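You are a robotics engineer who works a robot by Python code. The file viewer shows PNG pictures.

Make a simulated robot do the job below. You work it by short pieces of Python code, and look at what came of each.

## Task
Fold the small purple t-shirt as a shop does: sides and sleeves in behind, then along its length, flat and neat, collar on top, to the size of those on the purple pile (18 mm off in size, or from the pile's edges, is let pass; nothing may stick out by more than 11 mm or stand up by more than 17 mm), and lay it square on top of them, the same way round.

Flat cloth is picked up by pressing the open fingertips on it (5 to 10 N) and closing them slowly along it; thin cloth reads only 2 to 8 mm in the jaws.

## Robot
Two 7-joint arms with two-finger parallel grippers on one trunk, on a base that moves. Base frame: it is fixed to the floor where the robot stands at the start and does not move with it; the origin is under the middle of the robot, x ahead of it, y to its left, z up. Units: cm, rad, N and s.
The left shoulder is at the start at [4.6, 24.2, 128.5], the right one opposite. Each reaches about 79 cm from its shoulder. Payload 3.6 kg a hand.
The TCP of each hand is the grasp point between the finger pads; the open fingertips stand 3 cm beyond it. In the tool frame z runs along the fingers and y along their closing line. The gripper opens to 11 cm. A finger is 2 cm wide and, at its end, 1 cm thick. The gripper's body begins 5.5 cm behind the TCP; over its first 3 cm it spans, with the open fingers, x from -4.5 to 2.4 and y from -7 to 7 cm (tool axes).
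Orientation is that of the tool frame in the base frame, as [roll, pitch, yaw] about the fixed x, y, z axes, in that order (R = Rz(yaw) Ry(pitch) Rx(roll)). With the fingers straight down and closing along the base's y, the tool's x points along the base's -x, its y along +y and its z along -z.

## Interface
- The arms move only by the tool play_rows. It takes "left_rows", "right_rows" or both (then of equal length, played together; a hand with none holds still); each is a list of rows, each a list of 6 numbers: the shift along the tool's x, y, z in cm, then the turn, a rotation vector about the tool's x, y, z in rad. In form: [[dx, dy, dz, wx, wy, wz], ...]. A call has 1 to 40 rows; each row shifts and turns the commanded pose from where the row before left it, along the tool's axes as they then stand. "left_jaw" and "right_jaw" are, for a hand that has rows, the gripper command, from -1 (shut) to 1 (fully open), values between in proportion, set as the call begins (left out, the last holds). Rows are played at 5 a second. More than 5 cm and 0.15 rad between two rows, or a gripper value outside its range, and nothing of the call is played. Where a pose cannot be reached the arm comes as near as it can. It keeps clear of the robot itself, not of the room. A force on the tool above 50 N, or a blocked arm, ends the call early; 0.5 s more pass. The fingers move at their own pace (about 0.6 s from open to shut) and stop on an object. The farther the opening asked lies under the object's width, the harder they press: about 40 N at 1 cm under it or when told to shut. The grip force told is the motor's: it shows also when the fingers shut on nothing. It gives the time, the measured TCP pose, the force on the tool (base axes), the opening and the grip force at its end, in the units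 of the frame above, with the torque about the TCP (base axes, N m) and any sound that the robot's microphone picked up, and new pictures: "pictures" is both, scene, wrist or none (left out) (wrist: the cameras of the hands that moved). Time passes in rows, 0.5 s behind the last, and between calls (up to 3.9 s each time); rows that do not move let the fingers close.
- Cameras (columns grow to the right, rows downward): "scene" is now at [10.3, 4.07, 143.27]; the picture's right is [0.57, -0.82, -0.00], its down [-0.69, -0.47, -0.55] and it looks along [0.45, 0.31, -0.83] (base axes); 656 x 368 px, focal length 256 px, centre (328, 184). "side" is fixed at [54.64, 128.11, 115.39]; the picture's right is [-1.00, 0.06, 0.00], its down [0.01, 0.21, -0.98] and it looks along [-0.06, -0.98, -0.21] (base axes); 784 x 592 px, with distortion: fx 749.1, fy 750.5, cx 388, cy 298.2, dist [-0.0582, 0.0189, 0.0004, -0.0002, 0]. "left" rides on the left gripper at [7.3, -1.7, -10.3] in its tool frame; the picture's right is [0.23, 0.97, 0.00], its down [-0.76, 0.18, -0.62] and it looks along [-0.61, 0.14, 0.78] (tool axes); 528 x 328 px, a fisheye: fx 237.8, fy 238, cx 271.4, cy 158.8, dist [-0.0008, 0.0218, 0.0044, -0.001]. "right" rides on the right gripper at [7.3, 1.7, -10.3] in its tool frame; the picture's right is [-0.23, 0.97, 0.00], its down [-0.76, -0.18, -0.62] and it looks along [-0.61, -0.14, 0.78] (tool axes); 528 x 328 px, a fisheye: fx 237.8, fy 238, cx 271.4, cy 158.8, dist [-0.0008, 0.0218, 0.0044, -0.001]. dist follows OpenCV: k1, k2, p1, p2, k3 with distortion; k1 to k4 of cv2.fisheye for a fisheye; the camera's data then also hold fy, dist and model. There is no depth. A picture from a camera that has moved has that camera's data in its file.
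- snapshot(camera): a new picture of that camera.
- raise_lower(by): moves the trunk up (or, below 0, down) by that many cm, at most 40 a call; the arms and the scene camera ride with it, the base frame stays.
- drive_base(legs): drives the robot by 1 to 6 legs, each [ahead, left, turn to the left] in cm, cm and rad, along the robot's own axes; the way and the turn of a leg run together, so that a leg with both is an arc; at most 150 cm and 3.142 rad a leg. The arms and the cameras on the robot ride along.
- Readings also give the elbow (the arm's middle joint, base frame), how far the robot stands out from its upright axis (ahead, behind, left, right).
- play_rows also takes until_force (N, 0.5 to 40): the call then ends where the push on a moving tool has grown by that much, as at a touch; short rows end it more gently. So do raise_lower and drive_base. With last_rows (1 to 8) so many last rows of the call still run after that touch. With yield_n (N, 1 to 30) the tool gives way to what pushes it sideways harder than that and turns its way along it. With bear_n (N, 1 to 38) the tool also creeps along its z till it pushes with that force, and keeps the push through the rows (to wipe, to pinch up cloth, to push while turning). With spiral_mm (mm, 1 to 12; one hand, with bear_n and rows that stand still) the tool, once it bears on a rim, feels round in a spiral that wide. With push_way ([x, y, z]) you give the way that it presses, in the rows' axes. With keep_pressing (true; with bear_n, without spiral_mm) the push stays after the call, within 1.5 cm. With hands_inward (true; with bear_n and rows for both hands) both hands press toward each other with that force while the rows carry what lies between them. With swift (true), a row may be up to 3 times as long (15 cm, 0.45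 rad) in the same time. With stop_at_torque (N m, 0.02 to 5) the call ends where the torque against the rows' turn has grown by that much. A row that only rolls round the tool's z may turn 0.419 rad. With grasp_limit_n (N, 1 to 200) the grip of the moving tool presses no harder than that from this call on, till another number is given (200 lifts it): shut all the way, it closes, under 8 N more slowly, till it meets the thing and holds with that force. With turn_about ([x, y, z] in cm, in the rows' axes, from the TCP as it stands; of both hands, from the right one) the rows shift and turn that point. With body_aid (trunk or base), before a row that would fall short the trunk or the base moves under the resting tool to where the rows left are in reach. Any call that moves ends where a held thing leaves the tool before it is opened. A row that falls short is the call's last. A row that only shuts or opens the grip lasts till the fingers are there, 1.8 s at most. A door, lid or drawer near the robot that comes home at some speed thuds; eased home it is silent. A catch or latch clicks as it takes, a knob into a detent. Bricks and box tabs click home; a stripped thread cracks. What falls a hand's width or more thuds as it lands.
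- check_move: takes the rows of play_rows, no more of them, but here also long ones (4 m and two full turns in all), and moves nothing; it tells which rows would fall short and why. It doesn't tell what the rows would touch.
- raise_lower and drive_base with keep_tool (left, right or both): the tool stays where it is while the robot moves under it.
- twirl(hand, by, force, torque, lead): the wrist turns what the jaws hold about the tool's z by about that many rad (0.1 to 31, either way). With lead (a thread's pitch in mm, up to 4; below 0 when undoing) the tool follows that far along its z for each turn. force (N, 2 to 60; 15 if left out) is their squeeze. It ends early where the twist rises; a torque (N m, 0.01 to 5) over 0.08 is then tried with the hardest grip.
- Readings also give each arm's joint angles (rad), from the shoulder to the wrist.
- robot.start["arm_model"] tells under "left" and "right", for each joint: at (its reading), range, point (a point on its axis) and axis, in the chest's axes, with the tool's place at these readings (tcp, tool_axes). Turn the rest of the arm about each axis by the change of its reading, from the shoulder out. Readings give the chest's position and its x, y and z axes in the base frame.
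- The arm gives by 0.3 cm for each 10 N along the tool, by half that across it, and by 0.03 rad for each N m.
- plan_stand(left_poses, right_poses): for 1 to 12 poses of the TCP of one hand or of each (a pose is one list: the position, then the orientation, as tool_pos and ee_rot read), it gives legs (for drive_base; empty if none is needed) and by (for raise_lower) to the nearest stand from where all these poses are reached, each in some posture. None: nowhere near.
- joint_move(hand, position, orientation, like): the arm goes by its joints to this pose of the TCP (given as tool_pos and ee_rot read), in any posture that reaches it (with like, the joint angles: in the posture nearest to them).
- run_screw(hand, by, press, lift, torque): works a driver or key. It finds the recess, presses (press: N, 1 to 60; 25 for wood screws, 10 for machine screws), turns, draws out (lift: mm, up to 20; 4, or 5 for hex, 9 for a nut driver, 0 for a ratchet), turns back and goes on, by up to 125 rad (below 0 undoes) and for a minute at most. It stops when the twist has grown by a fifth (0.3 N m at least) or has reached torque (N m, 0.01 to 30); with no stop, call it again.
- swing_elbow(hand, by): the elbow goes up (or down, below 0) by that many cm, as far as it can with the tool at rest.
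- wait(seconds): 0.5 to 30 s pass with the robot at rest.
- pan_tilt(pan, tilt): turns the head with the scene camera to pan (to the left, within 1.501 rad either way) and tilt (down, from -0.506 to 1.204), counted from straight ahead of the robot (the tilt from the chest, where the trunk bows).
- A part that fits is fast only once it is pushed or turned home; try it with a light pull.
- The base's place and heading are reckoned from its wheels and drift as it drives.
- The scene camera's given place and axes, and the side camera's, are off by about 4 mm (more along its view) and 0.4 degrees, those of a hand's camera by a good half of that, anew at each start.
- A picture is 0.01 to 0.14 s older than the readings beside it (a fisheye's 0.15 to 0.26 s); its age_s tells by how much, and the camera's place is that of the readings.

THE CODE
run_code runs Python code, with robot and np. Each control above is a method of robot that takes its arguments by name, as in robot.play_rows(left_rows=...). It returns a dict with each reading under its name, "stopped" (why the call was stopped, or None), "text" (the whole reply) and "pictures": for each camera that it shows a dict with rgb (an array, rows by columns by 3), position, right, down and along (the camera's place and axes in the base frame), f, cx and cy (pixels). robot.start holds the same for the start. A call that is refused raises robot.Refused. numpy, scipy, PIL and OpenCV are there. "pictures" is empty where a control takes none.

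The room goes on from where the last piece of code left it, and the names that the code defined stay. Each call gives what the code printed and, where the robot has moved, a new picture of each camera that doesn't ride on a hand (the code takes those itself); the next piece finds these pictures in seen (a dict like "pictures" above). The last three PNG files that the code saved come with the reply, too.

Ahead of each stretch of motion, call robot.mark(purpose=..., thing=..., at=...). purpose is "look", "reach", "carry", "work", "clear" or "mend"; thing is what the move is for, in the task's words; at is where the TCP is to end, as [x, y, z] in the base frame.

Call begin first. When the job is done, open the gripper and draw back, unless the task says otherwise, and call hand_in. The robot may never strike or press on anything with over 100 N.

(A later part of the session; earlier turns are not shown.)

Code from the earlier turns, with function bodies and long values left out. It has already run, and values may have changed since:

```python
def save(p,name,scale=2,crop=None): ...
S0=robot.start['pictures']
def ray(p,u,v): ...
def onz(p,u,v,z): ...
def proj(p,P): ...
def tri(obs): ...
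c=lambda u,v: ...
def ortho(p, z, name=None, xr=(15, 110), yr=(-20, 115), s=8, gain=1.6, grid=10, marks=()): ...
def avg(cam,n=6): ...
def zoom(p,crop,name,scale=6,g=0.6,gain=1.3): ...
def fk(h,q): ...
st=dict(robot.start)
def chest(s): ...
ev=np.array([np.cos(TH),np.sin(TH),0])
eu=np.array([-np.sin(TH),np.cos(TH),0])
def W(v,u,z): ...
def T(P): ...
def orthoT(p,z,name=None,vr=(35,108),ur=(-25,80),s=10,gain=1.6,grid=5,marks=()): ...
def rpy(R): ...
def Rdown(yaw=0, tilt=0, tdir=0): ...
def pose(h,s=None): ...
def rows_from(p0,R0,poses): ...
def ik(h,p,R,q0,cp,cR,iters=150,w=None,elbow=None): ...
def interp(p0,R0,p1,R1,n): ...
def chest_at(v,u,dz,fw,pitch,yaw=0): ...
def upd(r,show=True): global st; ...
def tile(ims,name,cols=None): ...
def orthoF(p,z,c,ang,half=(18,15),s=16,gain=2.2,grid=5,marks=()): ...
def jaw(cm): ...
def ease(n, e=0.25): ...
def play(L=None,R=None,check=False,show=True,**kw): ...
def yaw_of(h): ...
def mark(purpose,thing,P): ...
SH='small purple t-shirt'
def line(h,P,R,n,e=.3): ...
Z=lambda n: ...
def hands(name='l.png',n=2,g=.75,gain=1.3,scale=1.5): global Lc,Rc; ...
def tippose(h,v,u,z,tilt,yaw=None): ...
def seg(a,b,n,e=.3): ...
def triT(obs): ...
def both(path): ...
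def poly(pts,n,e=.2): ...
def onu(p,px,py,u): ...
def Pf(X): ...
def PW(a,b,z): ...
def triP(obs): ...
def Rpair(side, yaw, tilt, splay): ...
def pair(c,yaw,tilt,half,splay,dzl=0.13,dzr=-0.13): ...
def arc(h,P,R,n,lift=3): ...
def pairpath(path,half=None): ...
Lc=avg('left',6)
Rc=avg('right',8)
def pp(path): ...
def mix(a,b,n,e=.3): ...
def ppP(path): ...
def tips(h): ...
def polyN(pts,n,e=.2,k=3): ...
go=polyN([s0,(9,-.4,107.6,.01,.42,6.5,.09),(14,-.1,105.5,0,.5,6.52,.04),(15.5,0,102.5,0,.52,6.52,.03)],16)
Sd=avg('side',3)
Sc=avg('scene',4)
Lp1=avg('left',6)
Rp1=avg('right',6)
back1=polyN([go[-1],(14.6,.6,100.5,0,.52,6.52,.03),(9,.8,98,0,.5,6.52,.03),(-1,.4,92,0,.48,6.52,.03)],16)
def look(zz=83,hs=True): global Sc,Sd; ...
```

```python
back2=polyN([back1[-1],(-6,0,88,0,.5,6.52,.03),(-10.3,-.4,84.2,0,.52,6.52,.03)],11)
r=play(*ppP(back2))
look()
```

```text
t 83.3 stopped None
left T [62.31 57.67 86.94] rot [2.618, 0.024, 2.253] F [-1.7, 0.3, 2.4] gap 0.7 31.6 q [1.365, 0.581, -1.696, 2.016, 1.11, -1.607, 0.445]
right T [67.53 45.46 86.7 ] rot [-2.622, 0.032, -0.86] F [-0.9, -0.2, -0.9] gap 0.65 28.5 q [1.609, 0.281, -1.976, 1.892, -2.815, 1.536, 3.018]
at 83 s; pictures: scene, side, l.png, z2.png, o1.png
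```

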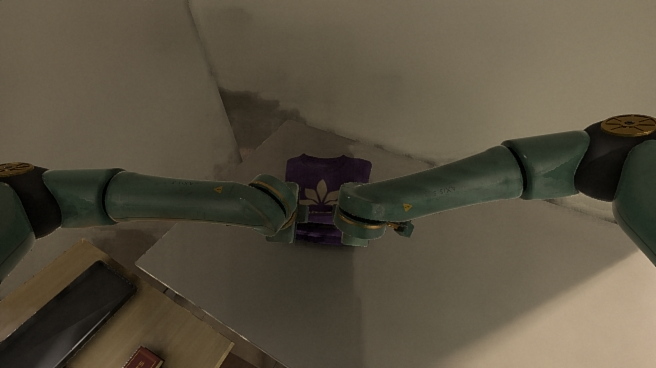

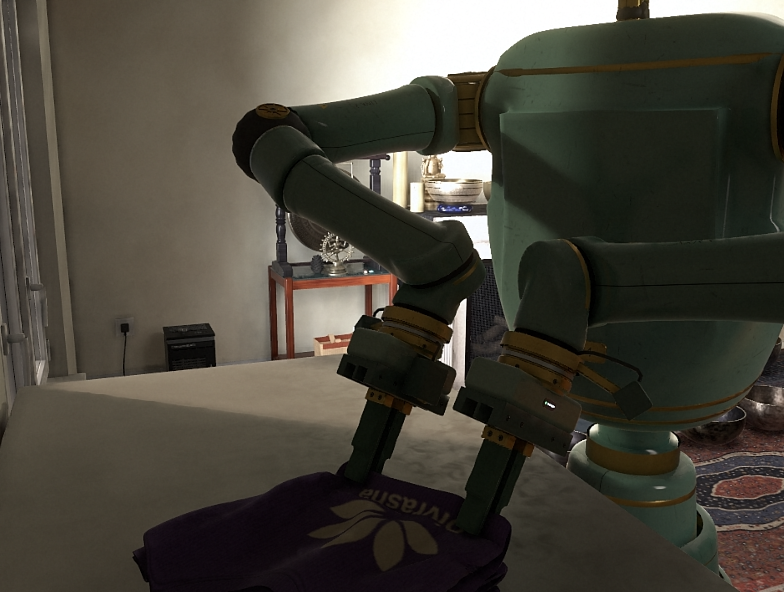

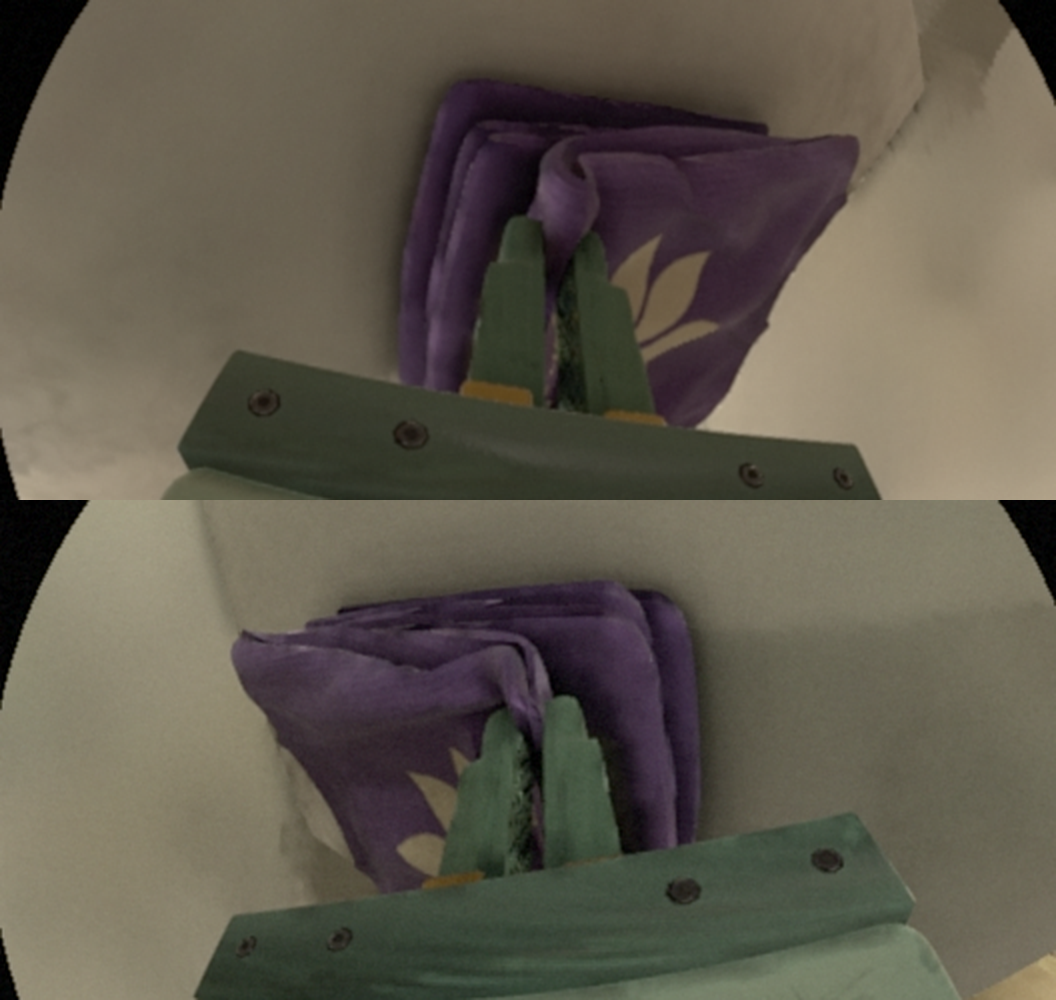

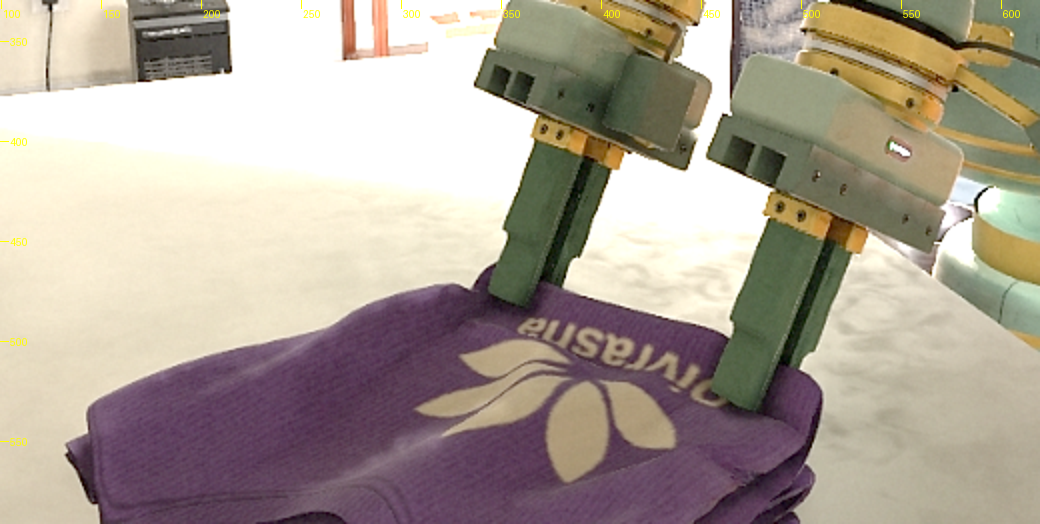

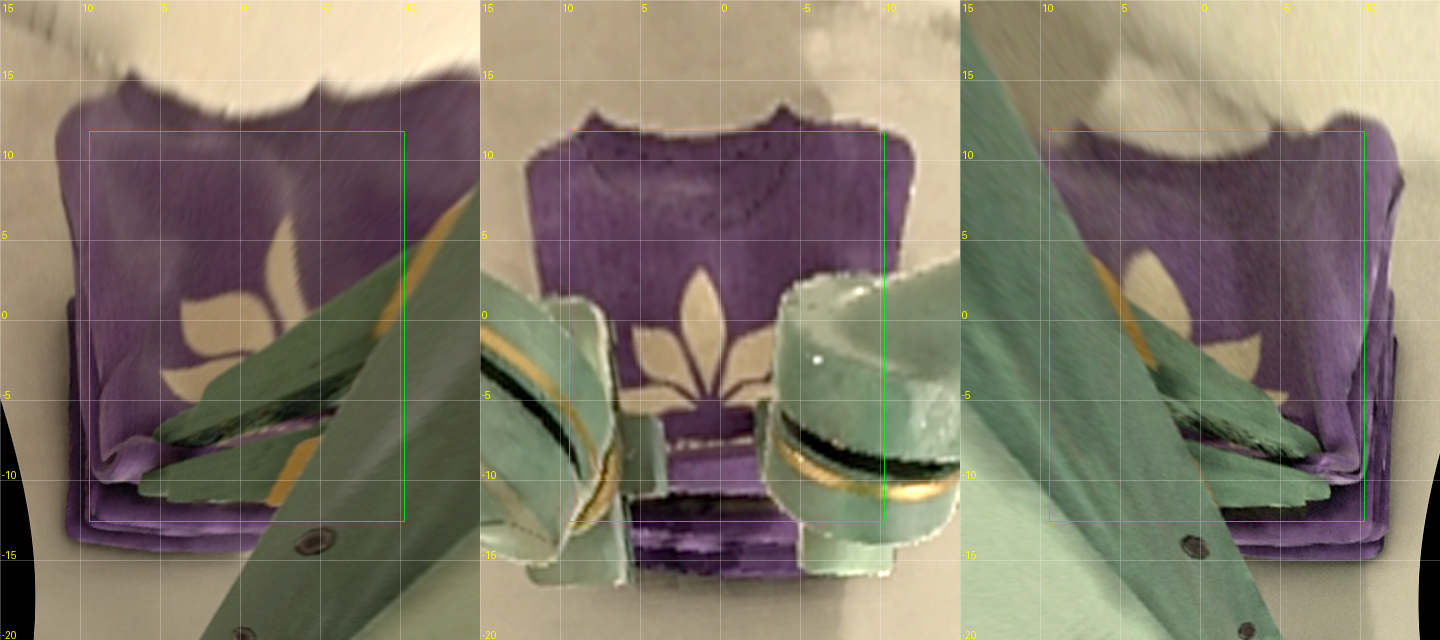

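```python
mark('mend',SH,PW(-1.5,4,111.6))
up=polyN([back2[-1],(-6.5,-.4,90,0,.45,6.52,.03),(-2,-1,100,0,.3,6.52,.04),(-.8,-2,108.7,.02,.15,6.52,.05)],16)
r=play(*ppP(up))
print(st['robot x, y, heading'],T(np.r_[st['robot x, y, heading'][:2],0]))
hands(scale=2,n=3)
```

```text
t 87.1 stopped None
left T [ 72.41  60.3  111.77] rot [2.986, 0.05, 2.288] F [-1.4, -0.2, 1.1] gap 0.67 31.0 q [1.906, 0.318, -1.484, 1.299, 2.264, -1.995, 0.059]
right T [ 77.87  48.41 111.51] rot [-2.988, 0.042, -0.843] F [-0.9, -0.6, -1.4] gap 0.62 27.7 q [2.026, 0.236, -1.688, 1.251, -1.955, 1.822, 2.018]
[14.65, 33.64, 0.737] [23.74173741 27.97502466  0.        ]
at 88 s; pictures: scene, side, l.png
```

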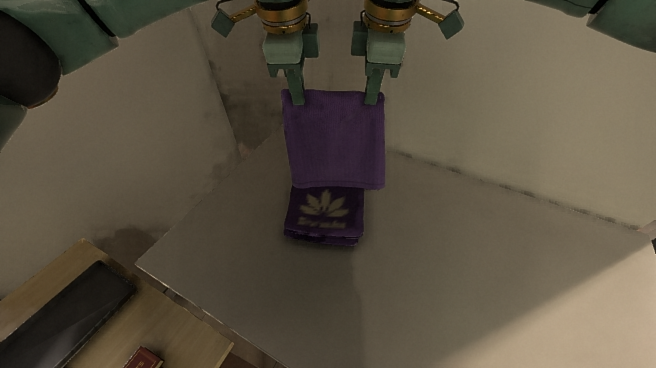

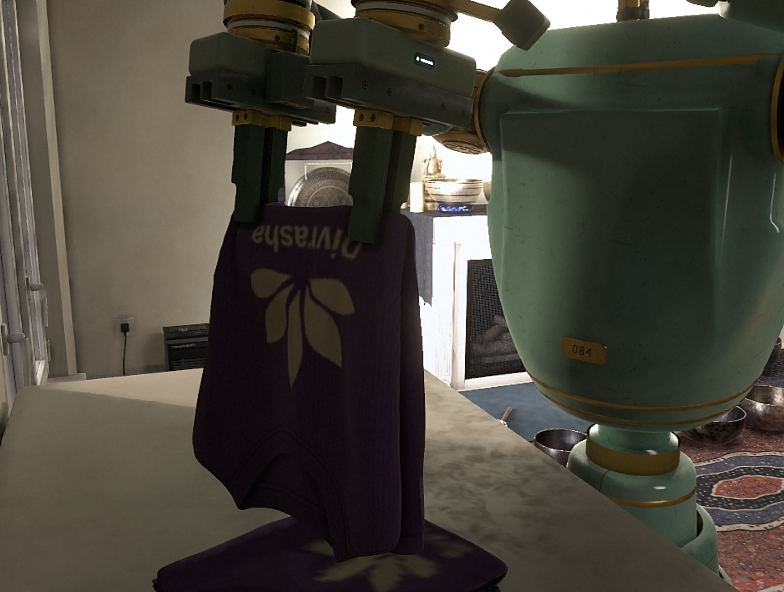

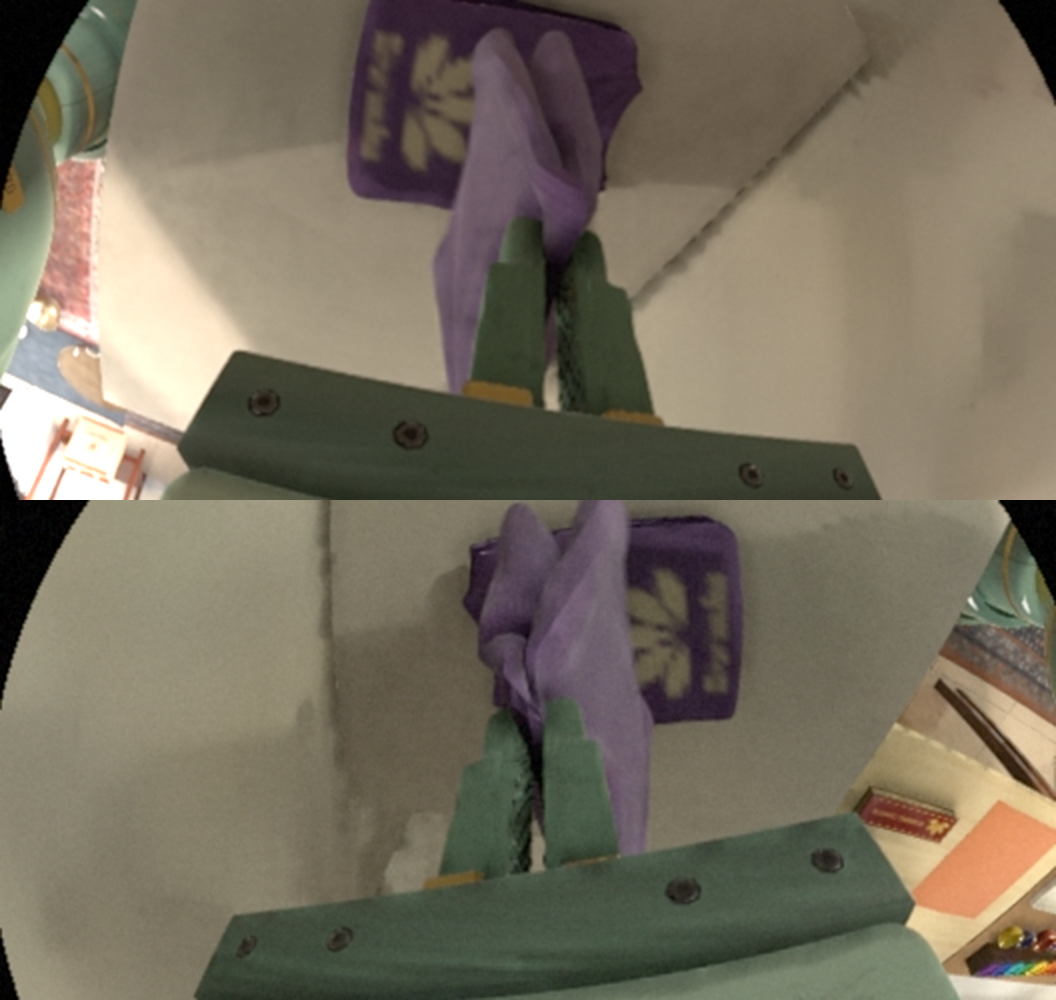

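```python
for q in [(455,180),(465,250),(478,330),(484,370),(490,390),(500,408),(515,422),(535,432)]:
    print(q,onu(S0['side'],*q,9))
Sd=avg('side',3);zoom(Sd,(170,190,460,580),'z2.png',2,gain=2.0)
```

```text
(455, 180) [ 42.71   9.   109.31]
(465, 250) [40.9   9.   99.13]
(478, 330) [38.42  9.   86.83]
(484, 370) [37.21  9.   80.39]
(490, 390) [36.06  9.   77.03]
(500, 408) [34.18  9.   73.83]
(515, 422) [31.38  9.   71.11]
(535, 432) [27.59  9.   68.86]
at 88 s; pictures: z2.png
```

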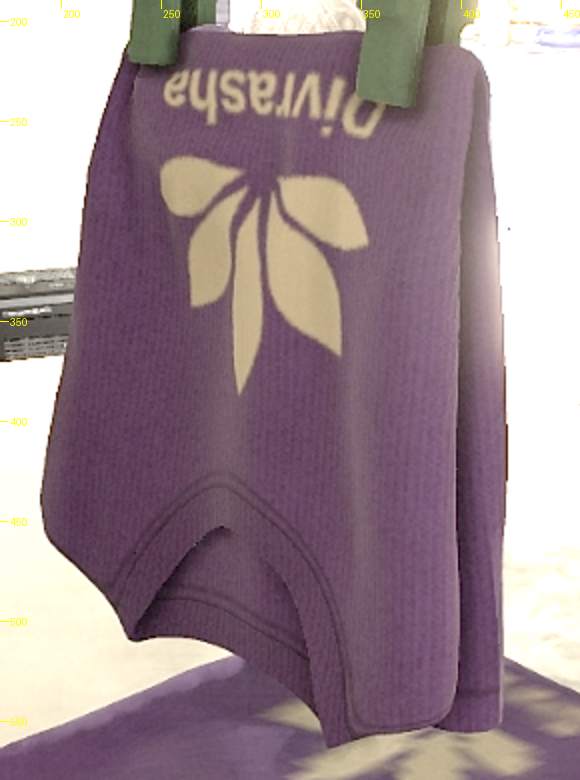

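```python
mark('mend',SH,W(77,12,111.7))
r=upd(robot.drive_base(legs=[[-10.2,-23.5,-0.444]]));print(st['robot x, y, heading'],T(np.r_[st['robot x, y, heading'][:2],0]))
cur=(tips('left')+tips('right'))/2;d=tips('left')-tips('right');y0=np.arctan2(d@eu,d@ev)-np.pi/2;print(T(cur),y0)
A=(cur,y0,.15,6.52,.05)
for yw in (np.pi/2,1.4,1.3):
    B=(W(64,-16,100),yw,0,6.52,.05)
    C=(W(64+20*np.cos(yw),-16+20*np.sin(yw),78.5),yw,-.35,6.52,.05)
    print(yw);play(*pp(mix(A,B,20)+mix(B,C,12)),check=True)
```

```text
t 90.6 stopped None
left T [ 76.68  11.03 111.79] rot [2.988, 0.051, 1.836] F [-1.2, 0.5, 1.0] gap 0.67 31.4 q [1.906, 0.318, -1.482, 1.295, 2.265, -1.998, 0.056]
right T [ 76.39  -2.06 111.51] rot [-2.99, 0.042, -1.29] F [-1.2, -0.5, -1.1] gap 0.62 27.7 q [2.028, 0.236, -1.689, 1.25, -1.953, 1.822, 2.014]
[17.15, 8.48, 0.288] [18.86833794  3.16523672  0.        ]
[ 76.99189024   4.46278048 108.68809554] -0.022962807642977534
1.5707963267948966
check: every row is in reach
1.4
check: right hand would fall short: row 31, 32 (row 31: joint 2 at its end (1 is at the shoulder); short by 1.1 cm and 0.017 rad; the last pose is in reach with the trunk moved by -25.0 cm; with body_aid the robot looks for a place from which the rows are in reach)
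1.3
check: right hand would fall short: row 30, 31, 32 (row 30: the arm is stretched; short by 1.0 cm and 0.017 rad; no clear posture reaches the last pose from here; it does with the base 10.0 cm ahead and 0.0 to the left; it does with the tool turned by [0.384, -0.349, 0.105] rad about the base axes; with body_aid the robot looks for a place from which the rows are in reach)
at 91 s; pictures: scene, side
```

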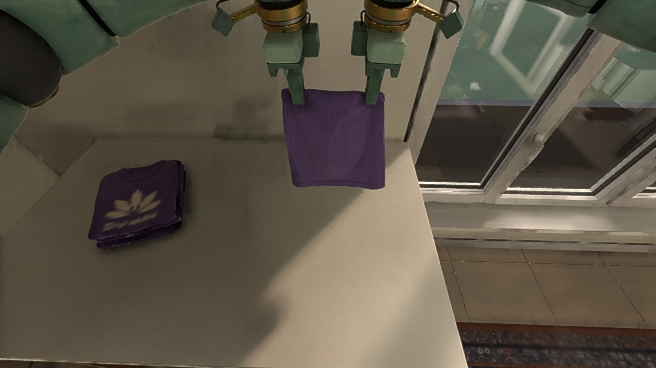

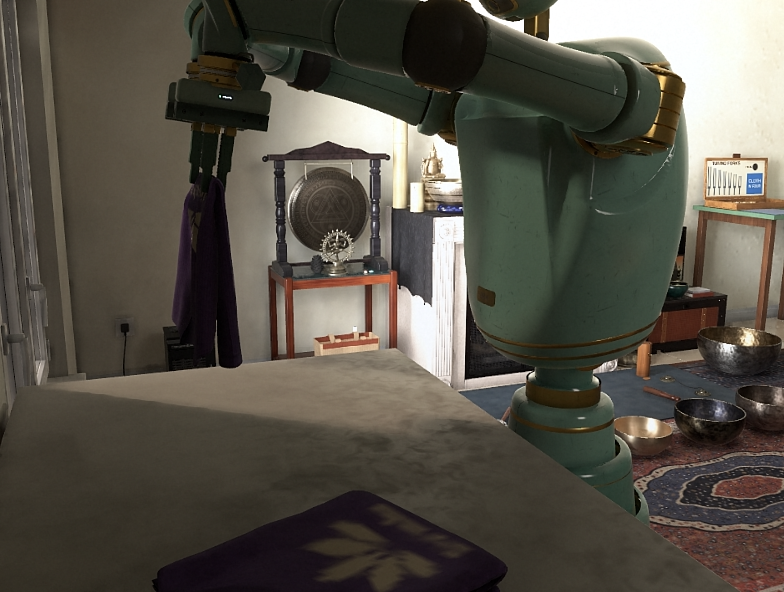

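```python
B=(W(64,-15.5,100),np.pi/2,0,6.52,.05)
mark('mend',SH,W(57.5,4,81))
r=play(*pp(mix(A,B,22)))
hands(scale=2,n=3)
Sd=avg('side',3);zoom(Sd,(190,200,390,390),'z2.png',4,gain=1.9)
Sc=avg('scene',3)
tile([orthoT(p,78,vr=(49,80),ur=(-27,0),s=16,gain=g) for p,g in ((Sc,1.8),(Lc,1.8),(Rc,2.0))],'o1.png')
```

```text
t 96.4 stopped None
left T [ 57.31 -15.37 103.09] rot [3.138, 0.054, -2.848] F [0.6, 0.3, -0.6] gap 0.67 31.0 q [2.007, -0.386, -1.761, 1.218, 2.381, -1.67, 2.065]
right T [ 70.68 -15.43 102.87] rot [-3.142, 0.054, 0.29] F [-2.0, -0.3, -1.5] gap 0.62 27.6 q [1.998, 0.614, -1.88, 1.597, -1.843, 1.752, 0.386]
at 97 s; pictures: scene, side, l.png, z2.png, o1.png
```

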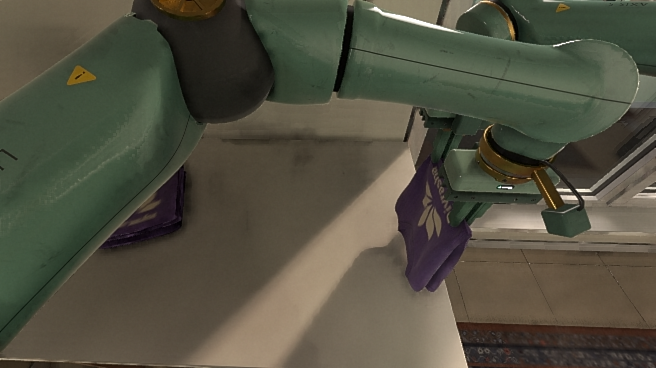

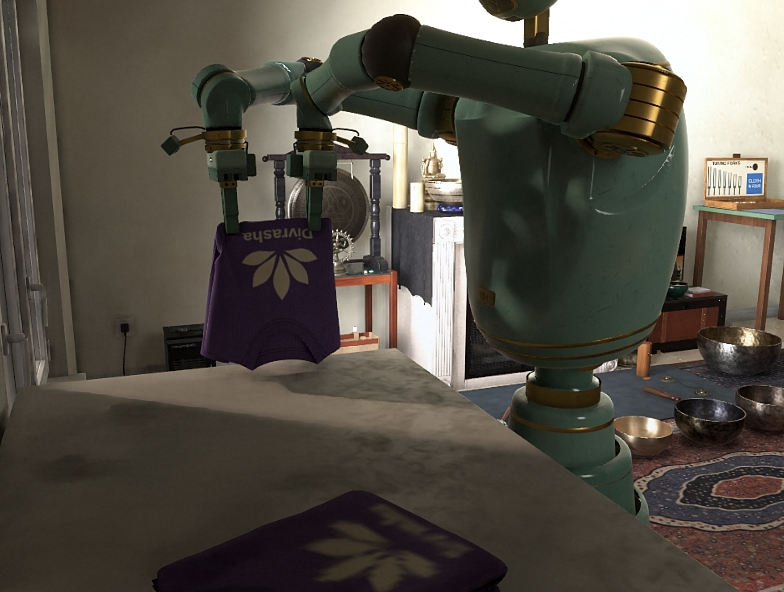

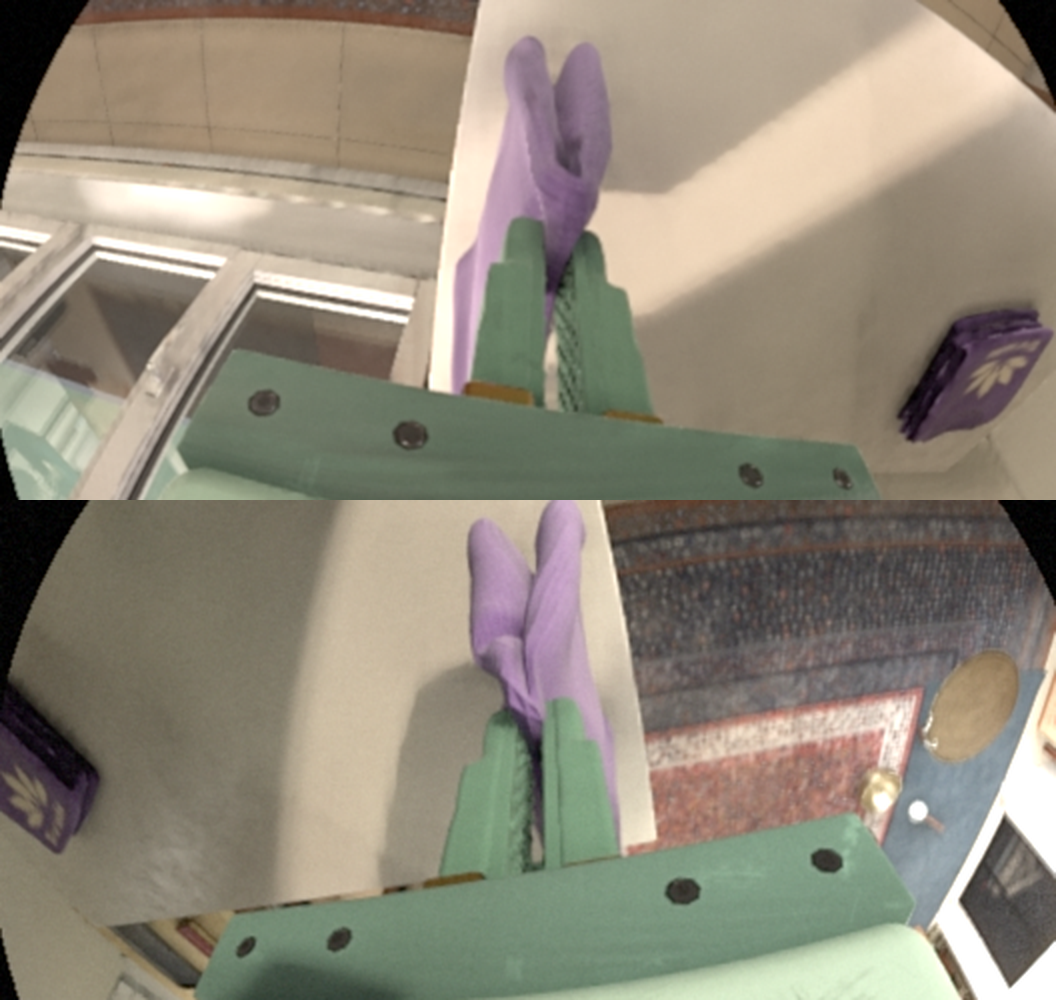

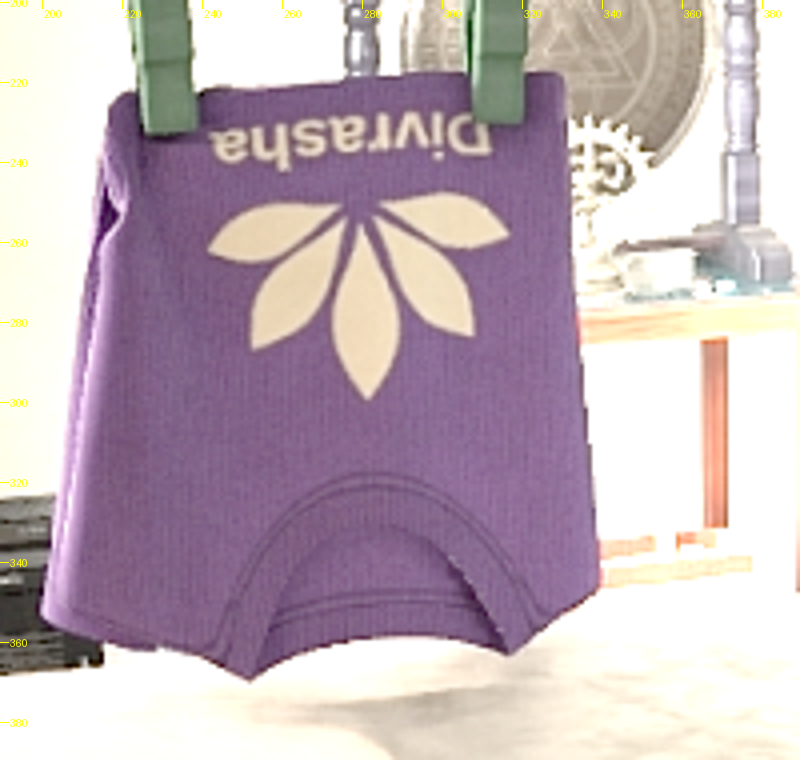

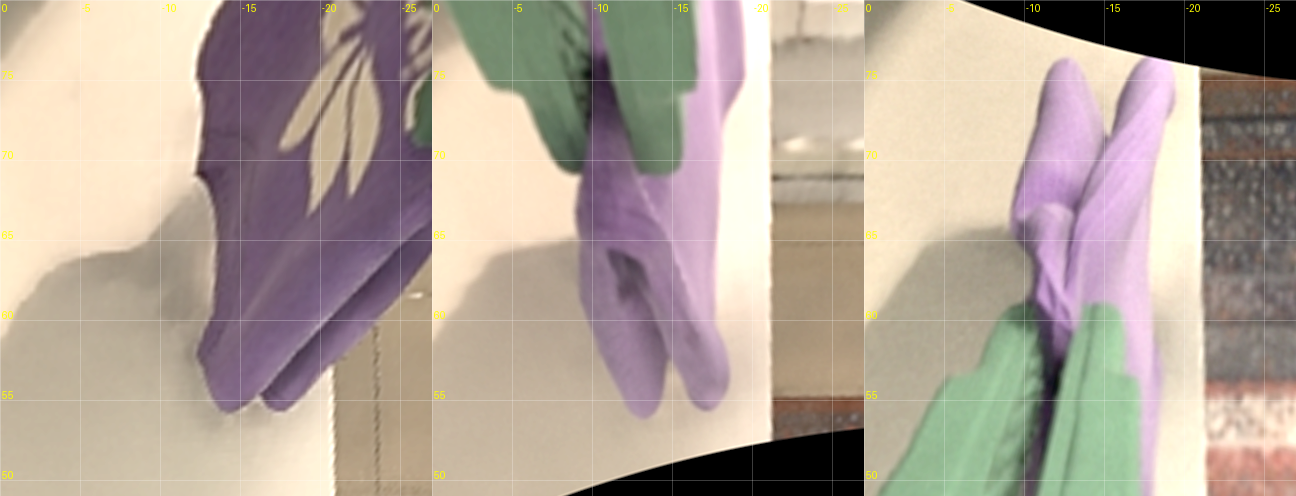

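```python
def ppT(path):
    P=[pair(W(v,u,z),y,t,hf,sp) for v,u,z,y,t,hf,sp in path];return [p[0] for p in P],[p[1] for p in P]
H=np.pi/2
lay=polyN([(64,-15.5,100,H,0,6.52,.05),(64,-14.3,98.7,H,-.04,6.52,.05),(64,-11.2,95.6,H,-.12,6.52,.05),(64,-3.5,87.3,H,-.28,6.52,.05),(64,3.5,79.2,H,-.35,6.52,.05)],18)
r=play(*ppT(lay))
hands(scale=2,n=3)
Sd=avg('side',3);zoom(Sd,(190,300,420,450),'z2.png',4,gain=1.9)
Sc=avg('scene',3)
tile([orthoT(p,77.3,vr=(49,80),ur=(-23,15),s=12,gain=g) for p,g in ((Sc,1.8),(Lc,1.8),(Rc,2.0))],'o1.png')
```

```text
t 101.9 stopped None
left T [57.25  4.33 82.11] rot [-2.794, 0.044, -2.834] F [1.3, 0.4, -1.0] gap 0.65 30.2 q [1.513, 0.405, -1.979, 1.915, 1.381, -0.99, 1.941]
right T [70.72  4.48 81.96] rot [2.791, 0.04, 0.282] F [-2.4, 0.6, -1.0] gap 0.6 27.3 q [1.511, -0.309, -2.103, 0.658, -2.014, 1.74, 0.475]
at 102 s; pictures: scene, side, l.png, z2.png, o1.png
```

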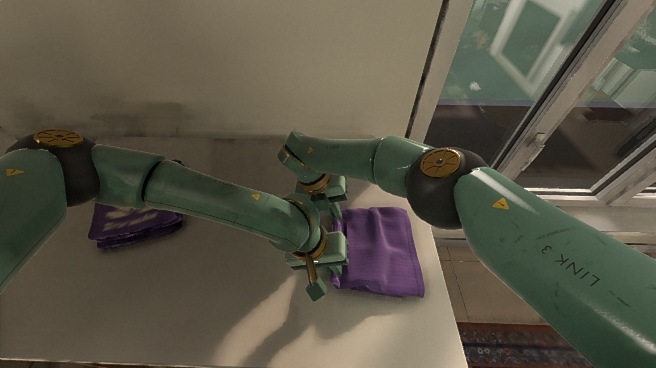

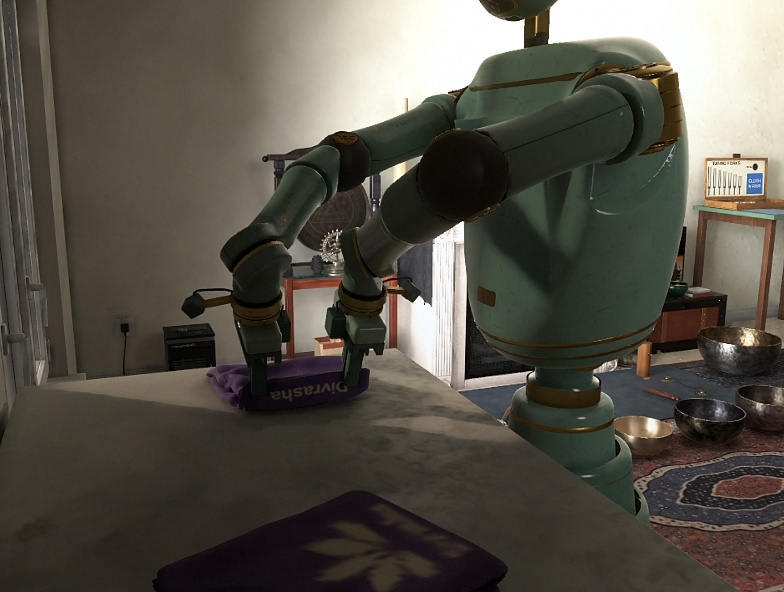

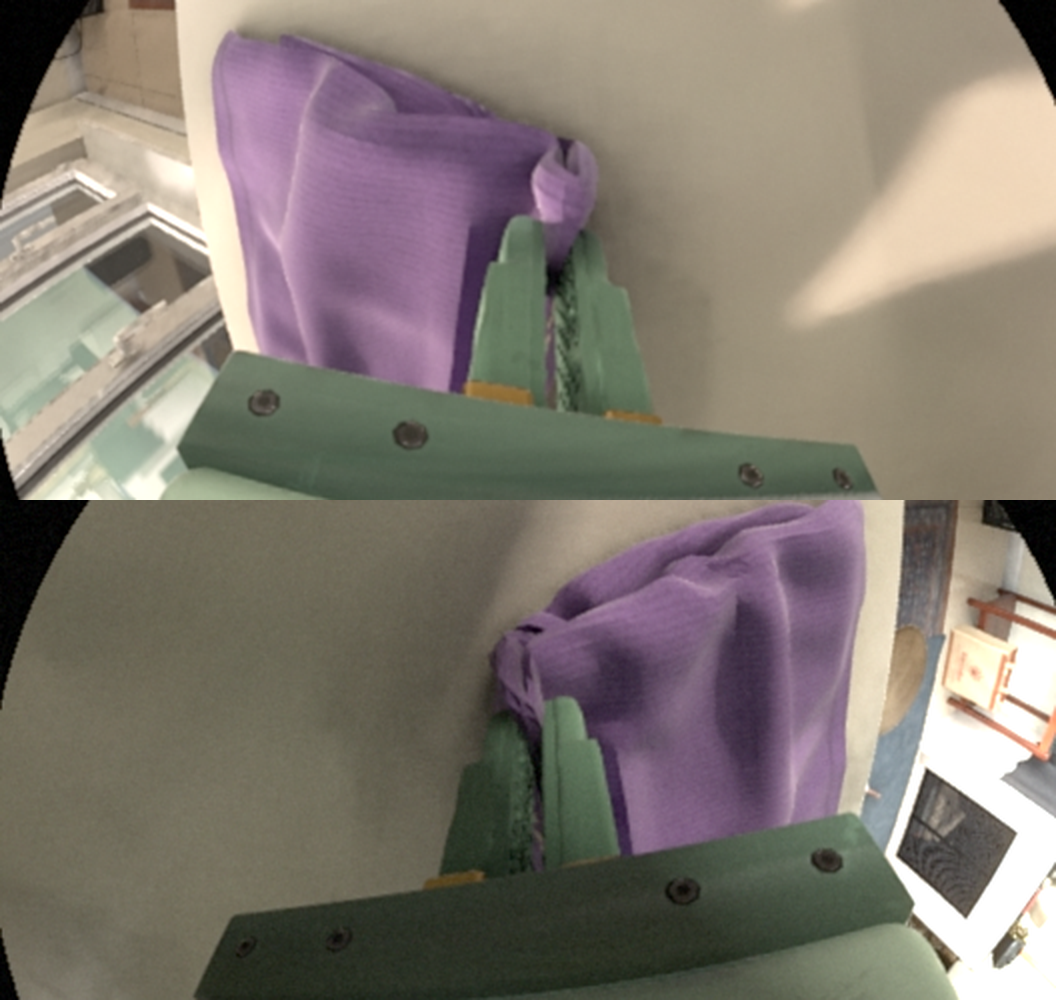

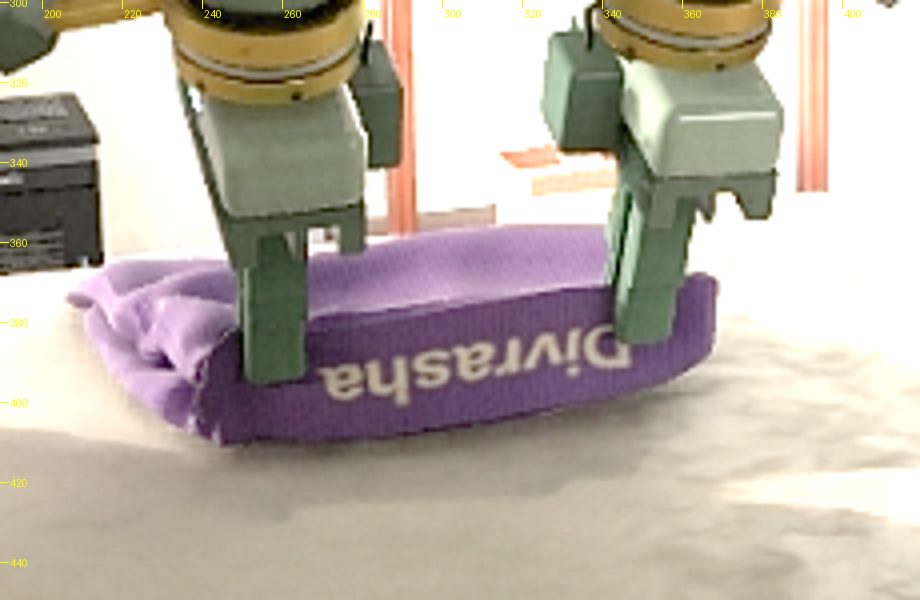

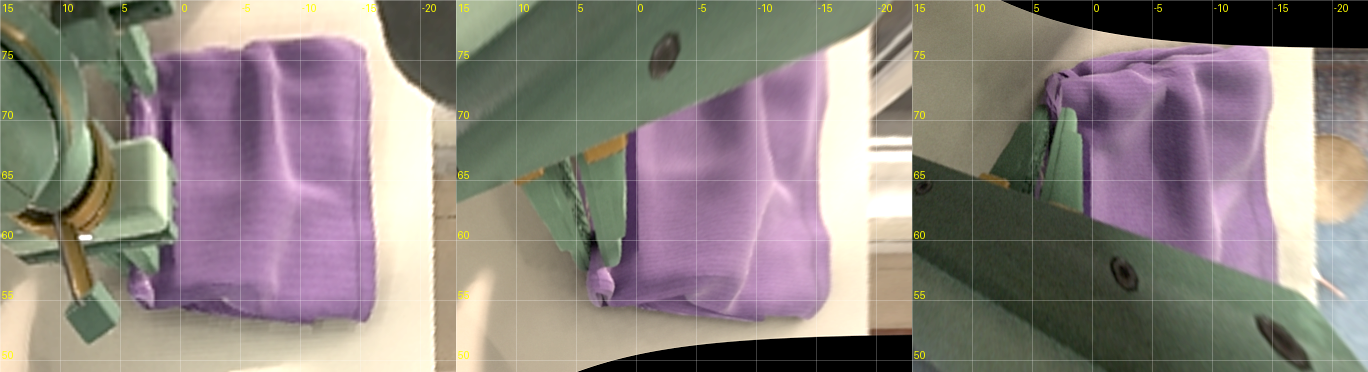

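```python
rel=[(64,3.5,79.2,H,-.35,6.52,.05),(64,3.7,79.7,H,-.35,6.52,.05),(64,4.1,80.9,H,-.33,6.52,.05),(64,4.2,82.6,H,-.28,6.55,.05)]
ov=polyN([rel[-1],(64.1,2.5,85,H,-.2,6.7,.05),(64.4,-8,85,H,-.05,7.3,.04),(64.7,-14,82,H,.04,7.7,.03),(64.75,-14.8,80,H,.06,7.75,.03)],12)
r=play(*ppT(rel+ov+[(64.75,-14.8,76.4,H,.06,7.75,.03)]),check=True)
```

```text
check: left hand would fall short: row 16, 17 (row 16: joint 2 at its end (1 is at the shoulder); short by 0.3 cm and 0.0 rad; no clear posture reaches the last pose from here; it does with the base 10.0 cm ahead and 0.0 to the left; it does with the tool turned by [-0.244, -0.07, 0.0] rad about the base axes; with body_aid the robot looks for a place from which the rows are in reach)
at 102 s; pictures: scene, side
```

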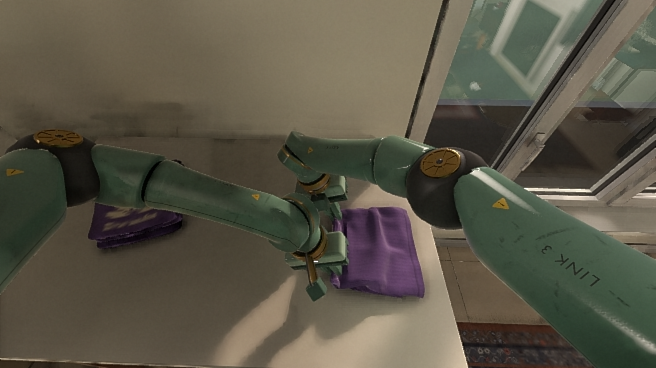

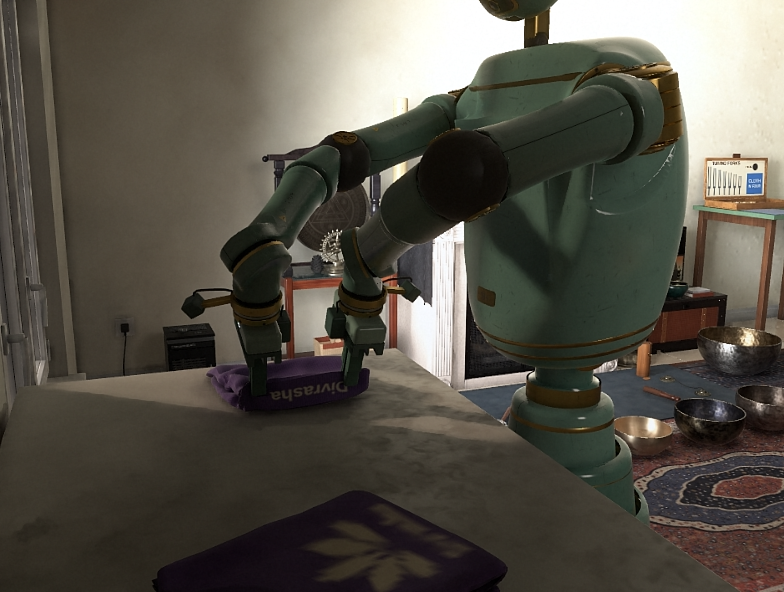

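```python
ov=polyN([rel[-1],(64.1,2.5,85,H,-.2,6.7,.05),(64.7,-8,85,H,-.05,7.1,.02),(65.2,-14,82,H,.04,7.25,.0),(65.25,-14.6,80,H,.06,7.25,.0)],12)
r=play(*ppT(rel+ov+[(65.25,-14.8,76.0,H,.06,7.25,.0)]),check=True)
if 'every row' in r['text']:
    mark('mend',SH,W(58,-14.8,79.5))
    r=play(*ppT(rel+ov),left_jaw=jaw(4),right_jaw=jaw(4))
    hands(scale=2,n=3)
    Sd=avg('side',3);zoom(Sd,(190,300,420,450),'z2.png',4,gain=1.9)
    Sc=avg('scene',3)
    tile([orthoT(p,76.8,vr=(49,80),ur=(-23,15),s=12,gain=g) for p,g in ((Sc,1.8),(Lc,1.8),(Rc,2.0))],'o1.png')
```

```text
check: left hand would fall short: row 16, 17 (row 16: joint 2 at its end (1 is at the shoulder); short by 0.6 cm and 0.0 rad; no clear posture reaches the last pose from here; it does with the base 10.0 cm ahead and 0.0 to the left; it does with the tool turned by [-0.244, -0.07, 0.0] rad about the base axes; with body_aid the robot looks for a place from which the rows are in reach)
at 102 s; pictures: scene, side
```

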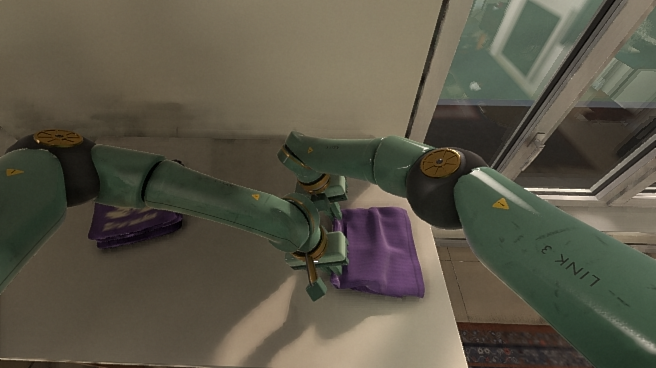

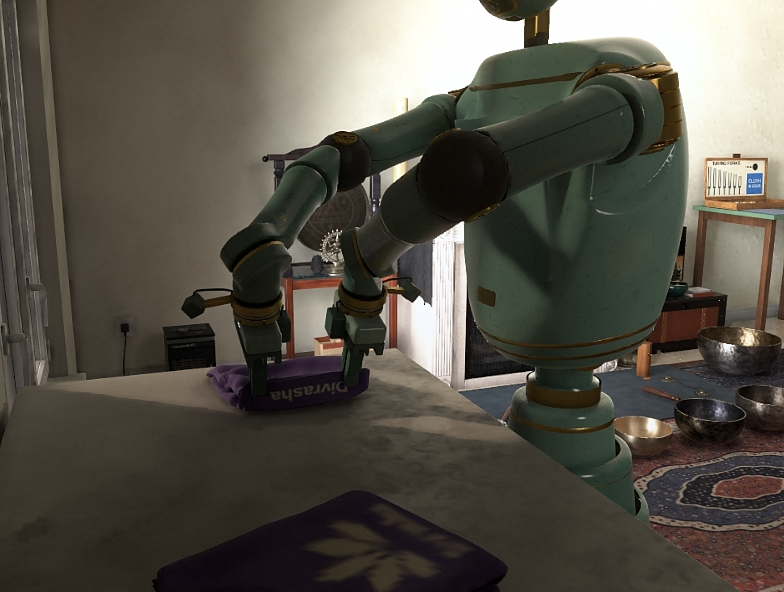

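```python
mark('mend',SH,W(57,-14.8,79.5))
ov=polyN([rel[-1],(64.2,3,86,H,-.2,6.7,.05),(64.6,-2,89,H+.06,-.05,7.3,.04),(65.8,-7,89.5,H+.12,.04,7.75,.03)],9)
r=play(*ppT(rel+ov),left_jaw=jaw(4),right_jaw=jaw(4),show=False)
r=upd(robot.drive_base(legs=[[0,0,-0.13]]),False)
r=upd(robot.raise_lower(by=-8));print(st['robot x, y, heading'])
hands(scale=2,n=3)
Sd=avg('side',3);zoom(Sd,(190,300,420,450),'z2.png',4,gain=1.9)
Sc=avg('scene',3)
tile([orthoT(p,76.8,vr=(49,80),ur=(-23,15),s=12,gain=g) for p,g in ((Sc,1.8),(Lc,1.8),(Rc,2.0))],'o1.png')
print(T(tips('left')),T(tips('right')))
```

```text
t 108.3 stopped None
left T [ 56.12 -12.99  84.87] rot [3.109, 0.033, -2.859] F [-0.4, 0.3, -0.2] gap 4.06 0.2 q [1.993, -0.225, -1.965, 1.573, 2.149, -1.396, 2.244]
right T [ 71.78 -13.18  84.47] rot [-3.098, 0.03, 0.284] F [-1.4, 0.2, -1.2] gap 4.01 0.1 q [1.808, 0.4, -1.815, 1.499, -1.957, 1.56, 0.501]
[17.32, 8.37, 0.159]
[ 56.21911485 -12.89564444  81.87322576] [ 71.69255067 -13.05261953  81.47419864]
at 108 s; pictures: scene, side, l.png, z2.png, o1.png
```

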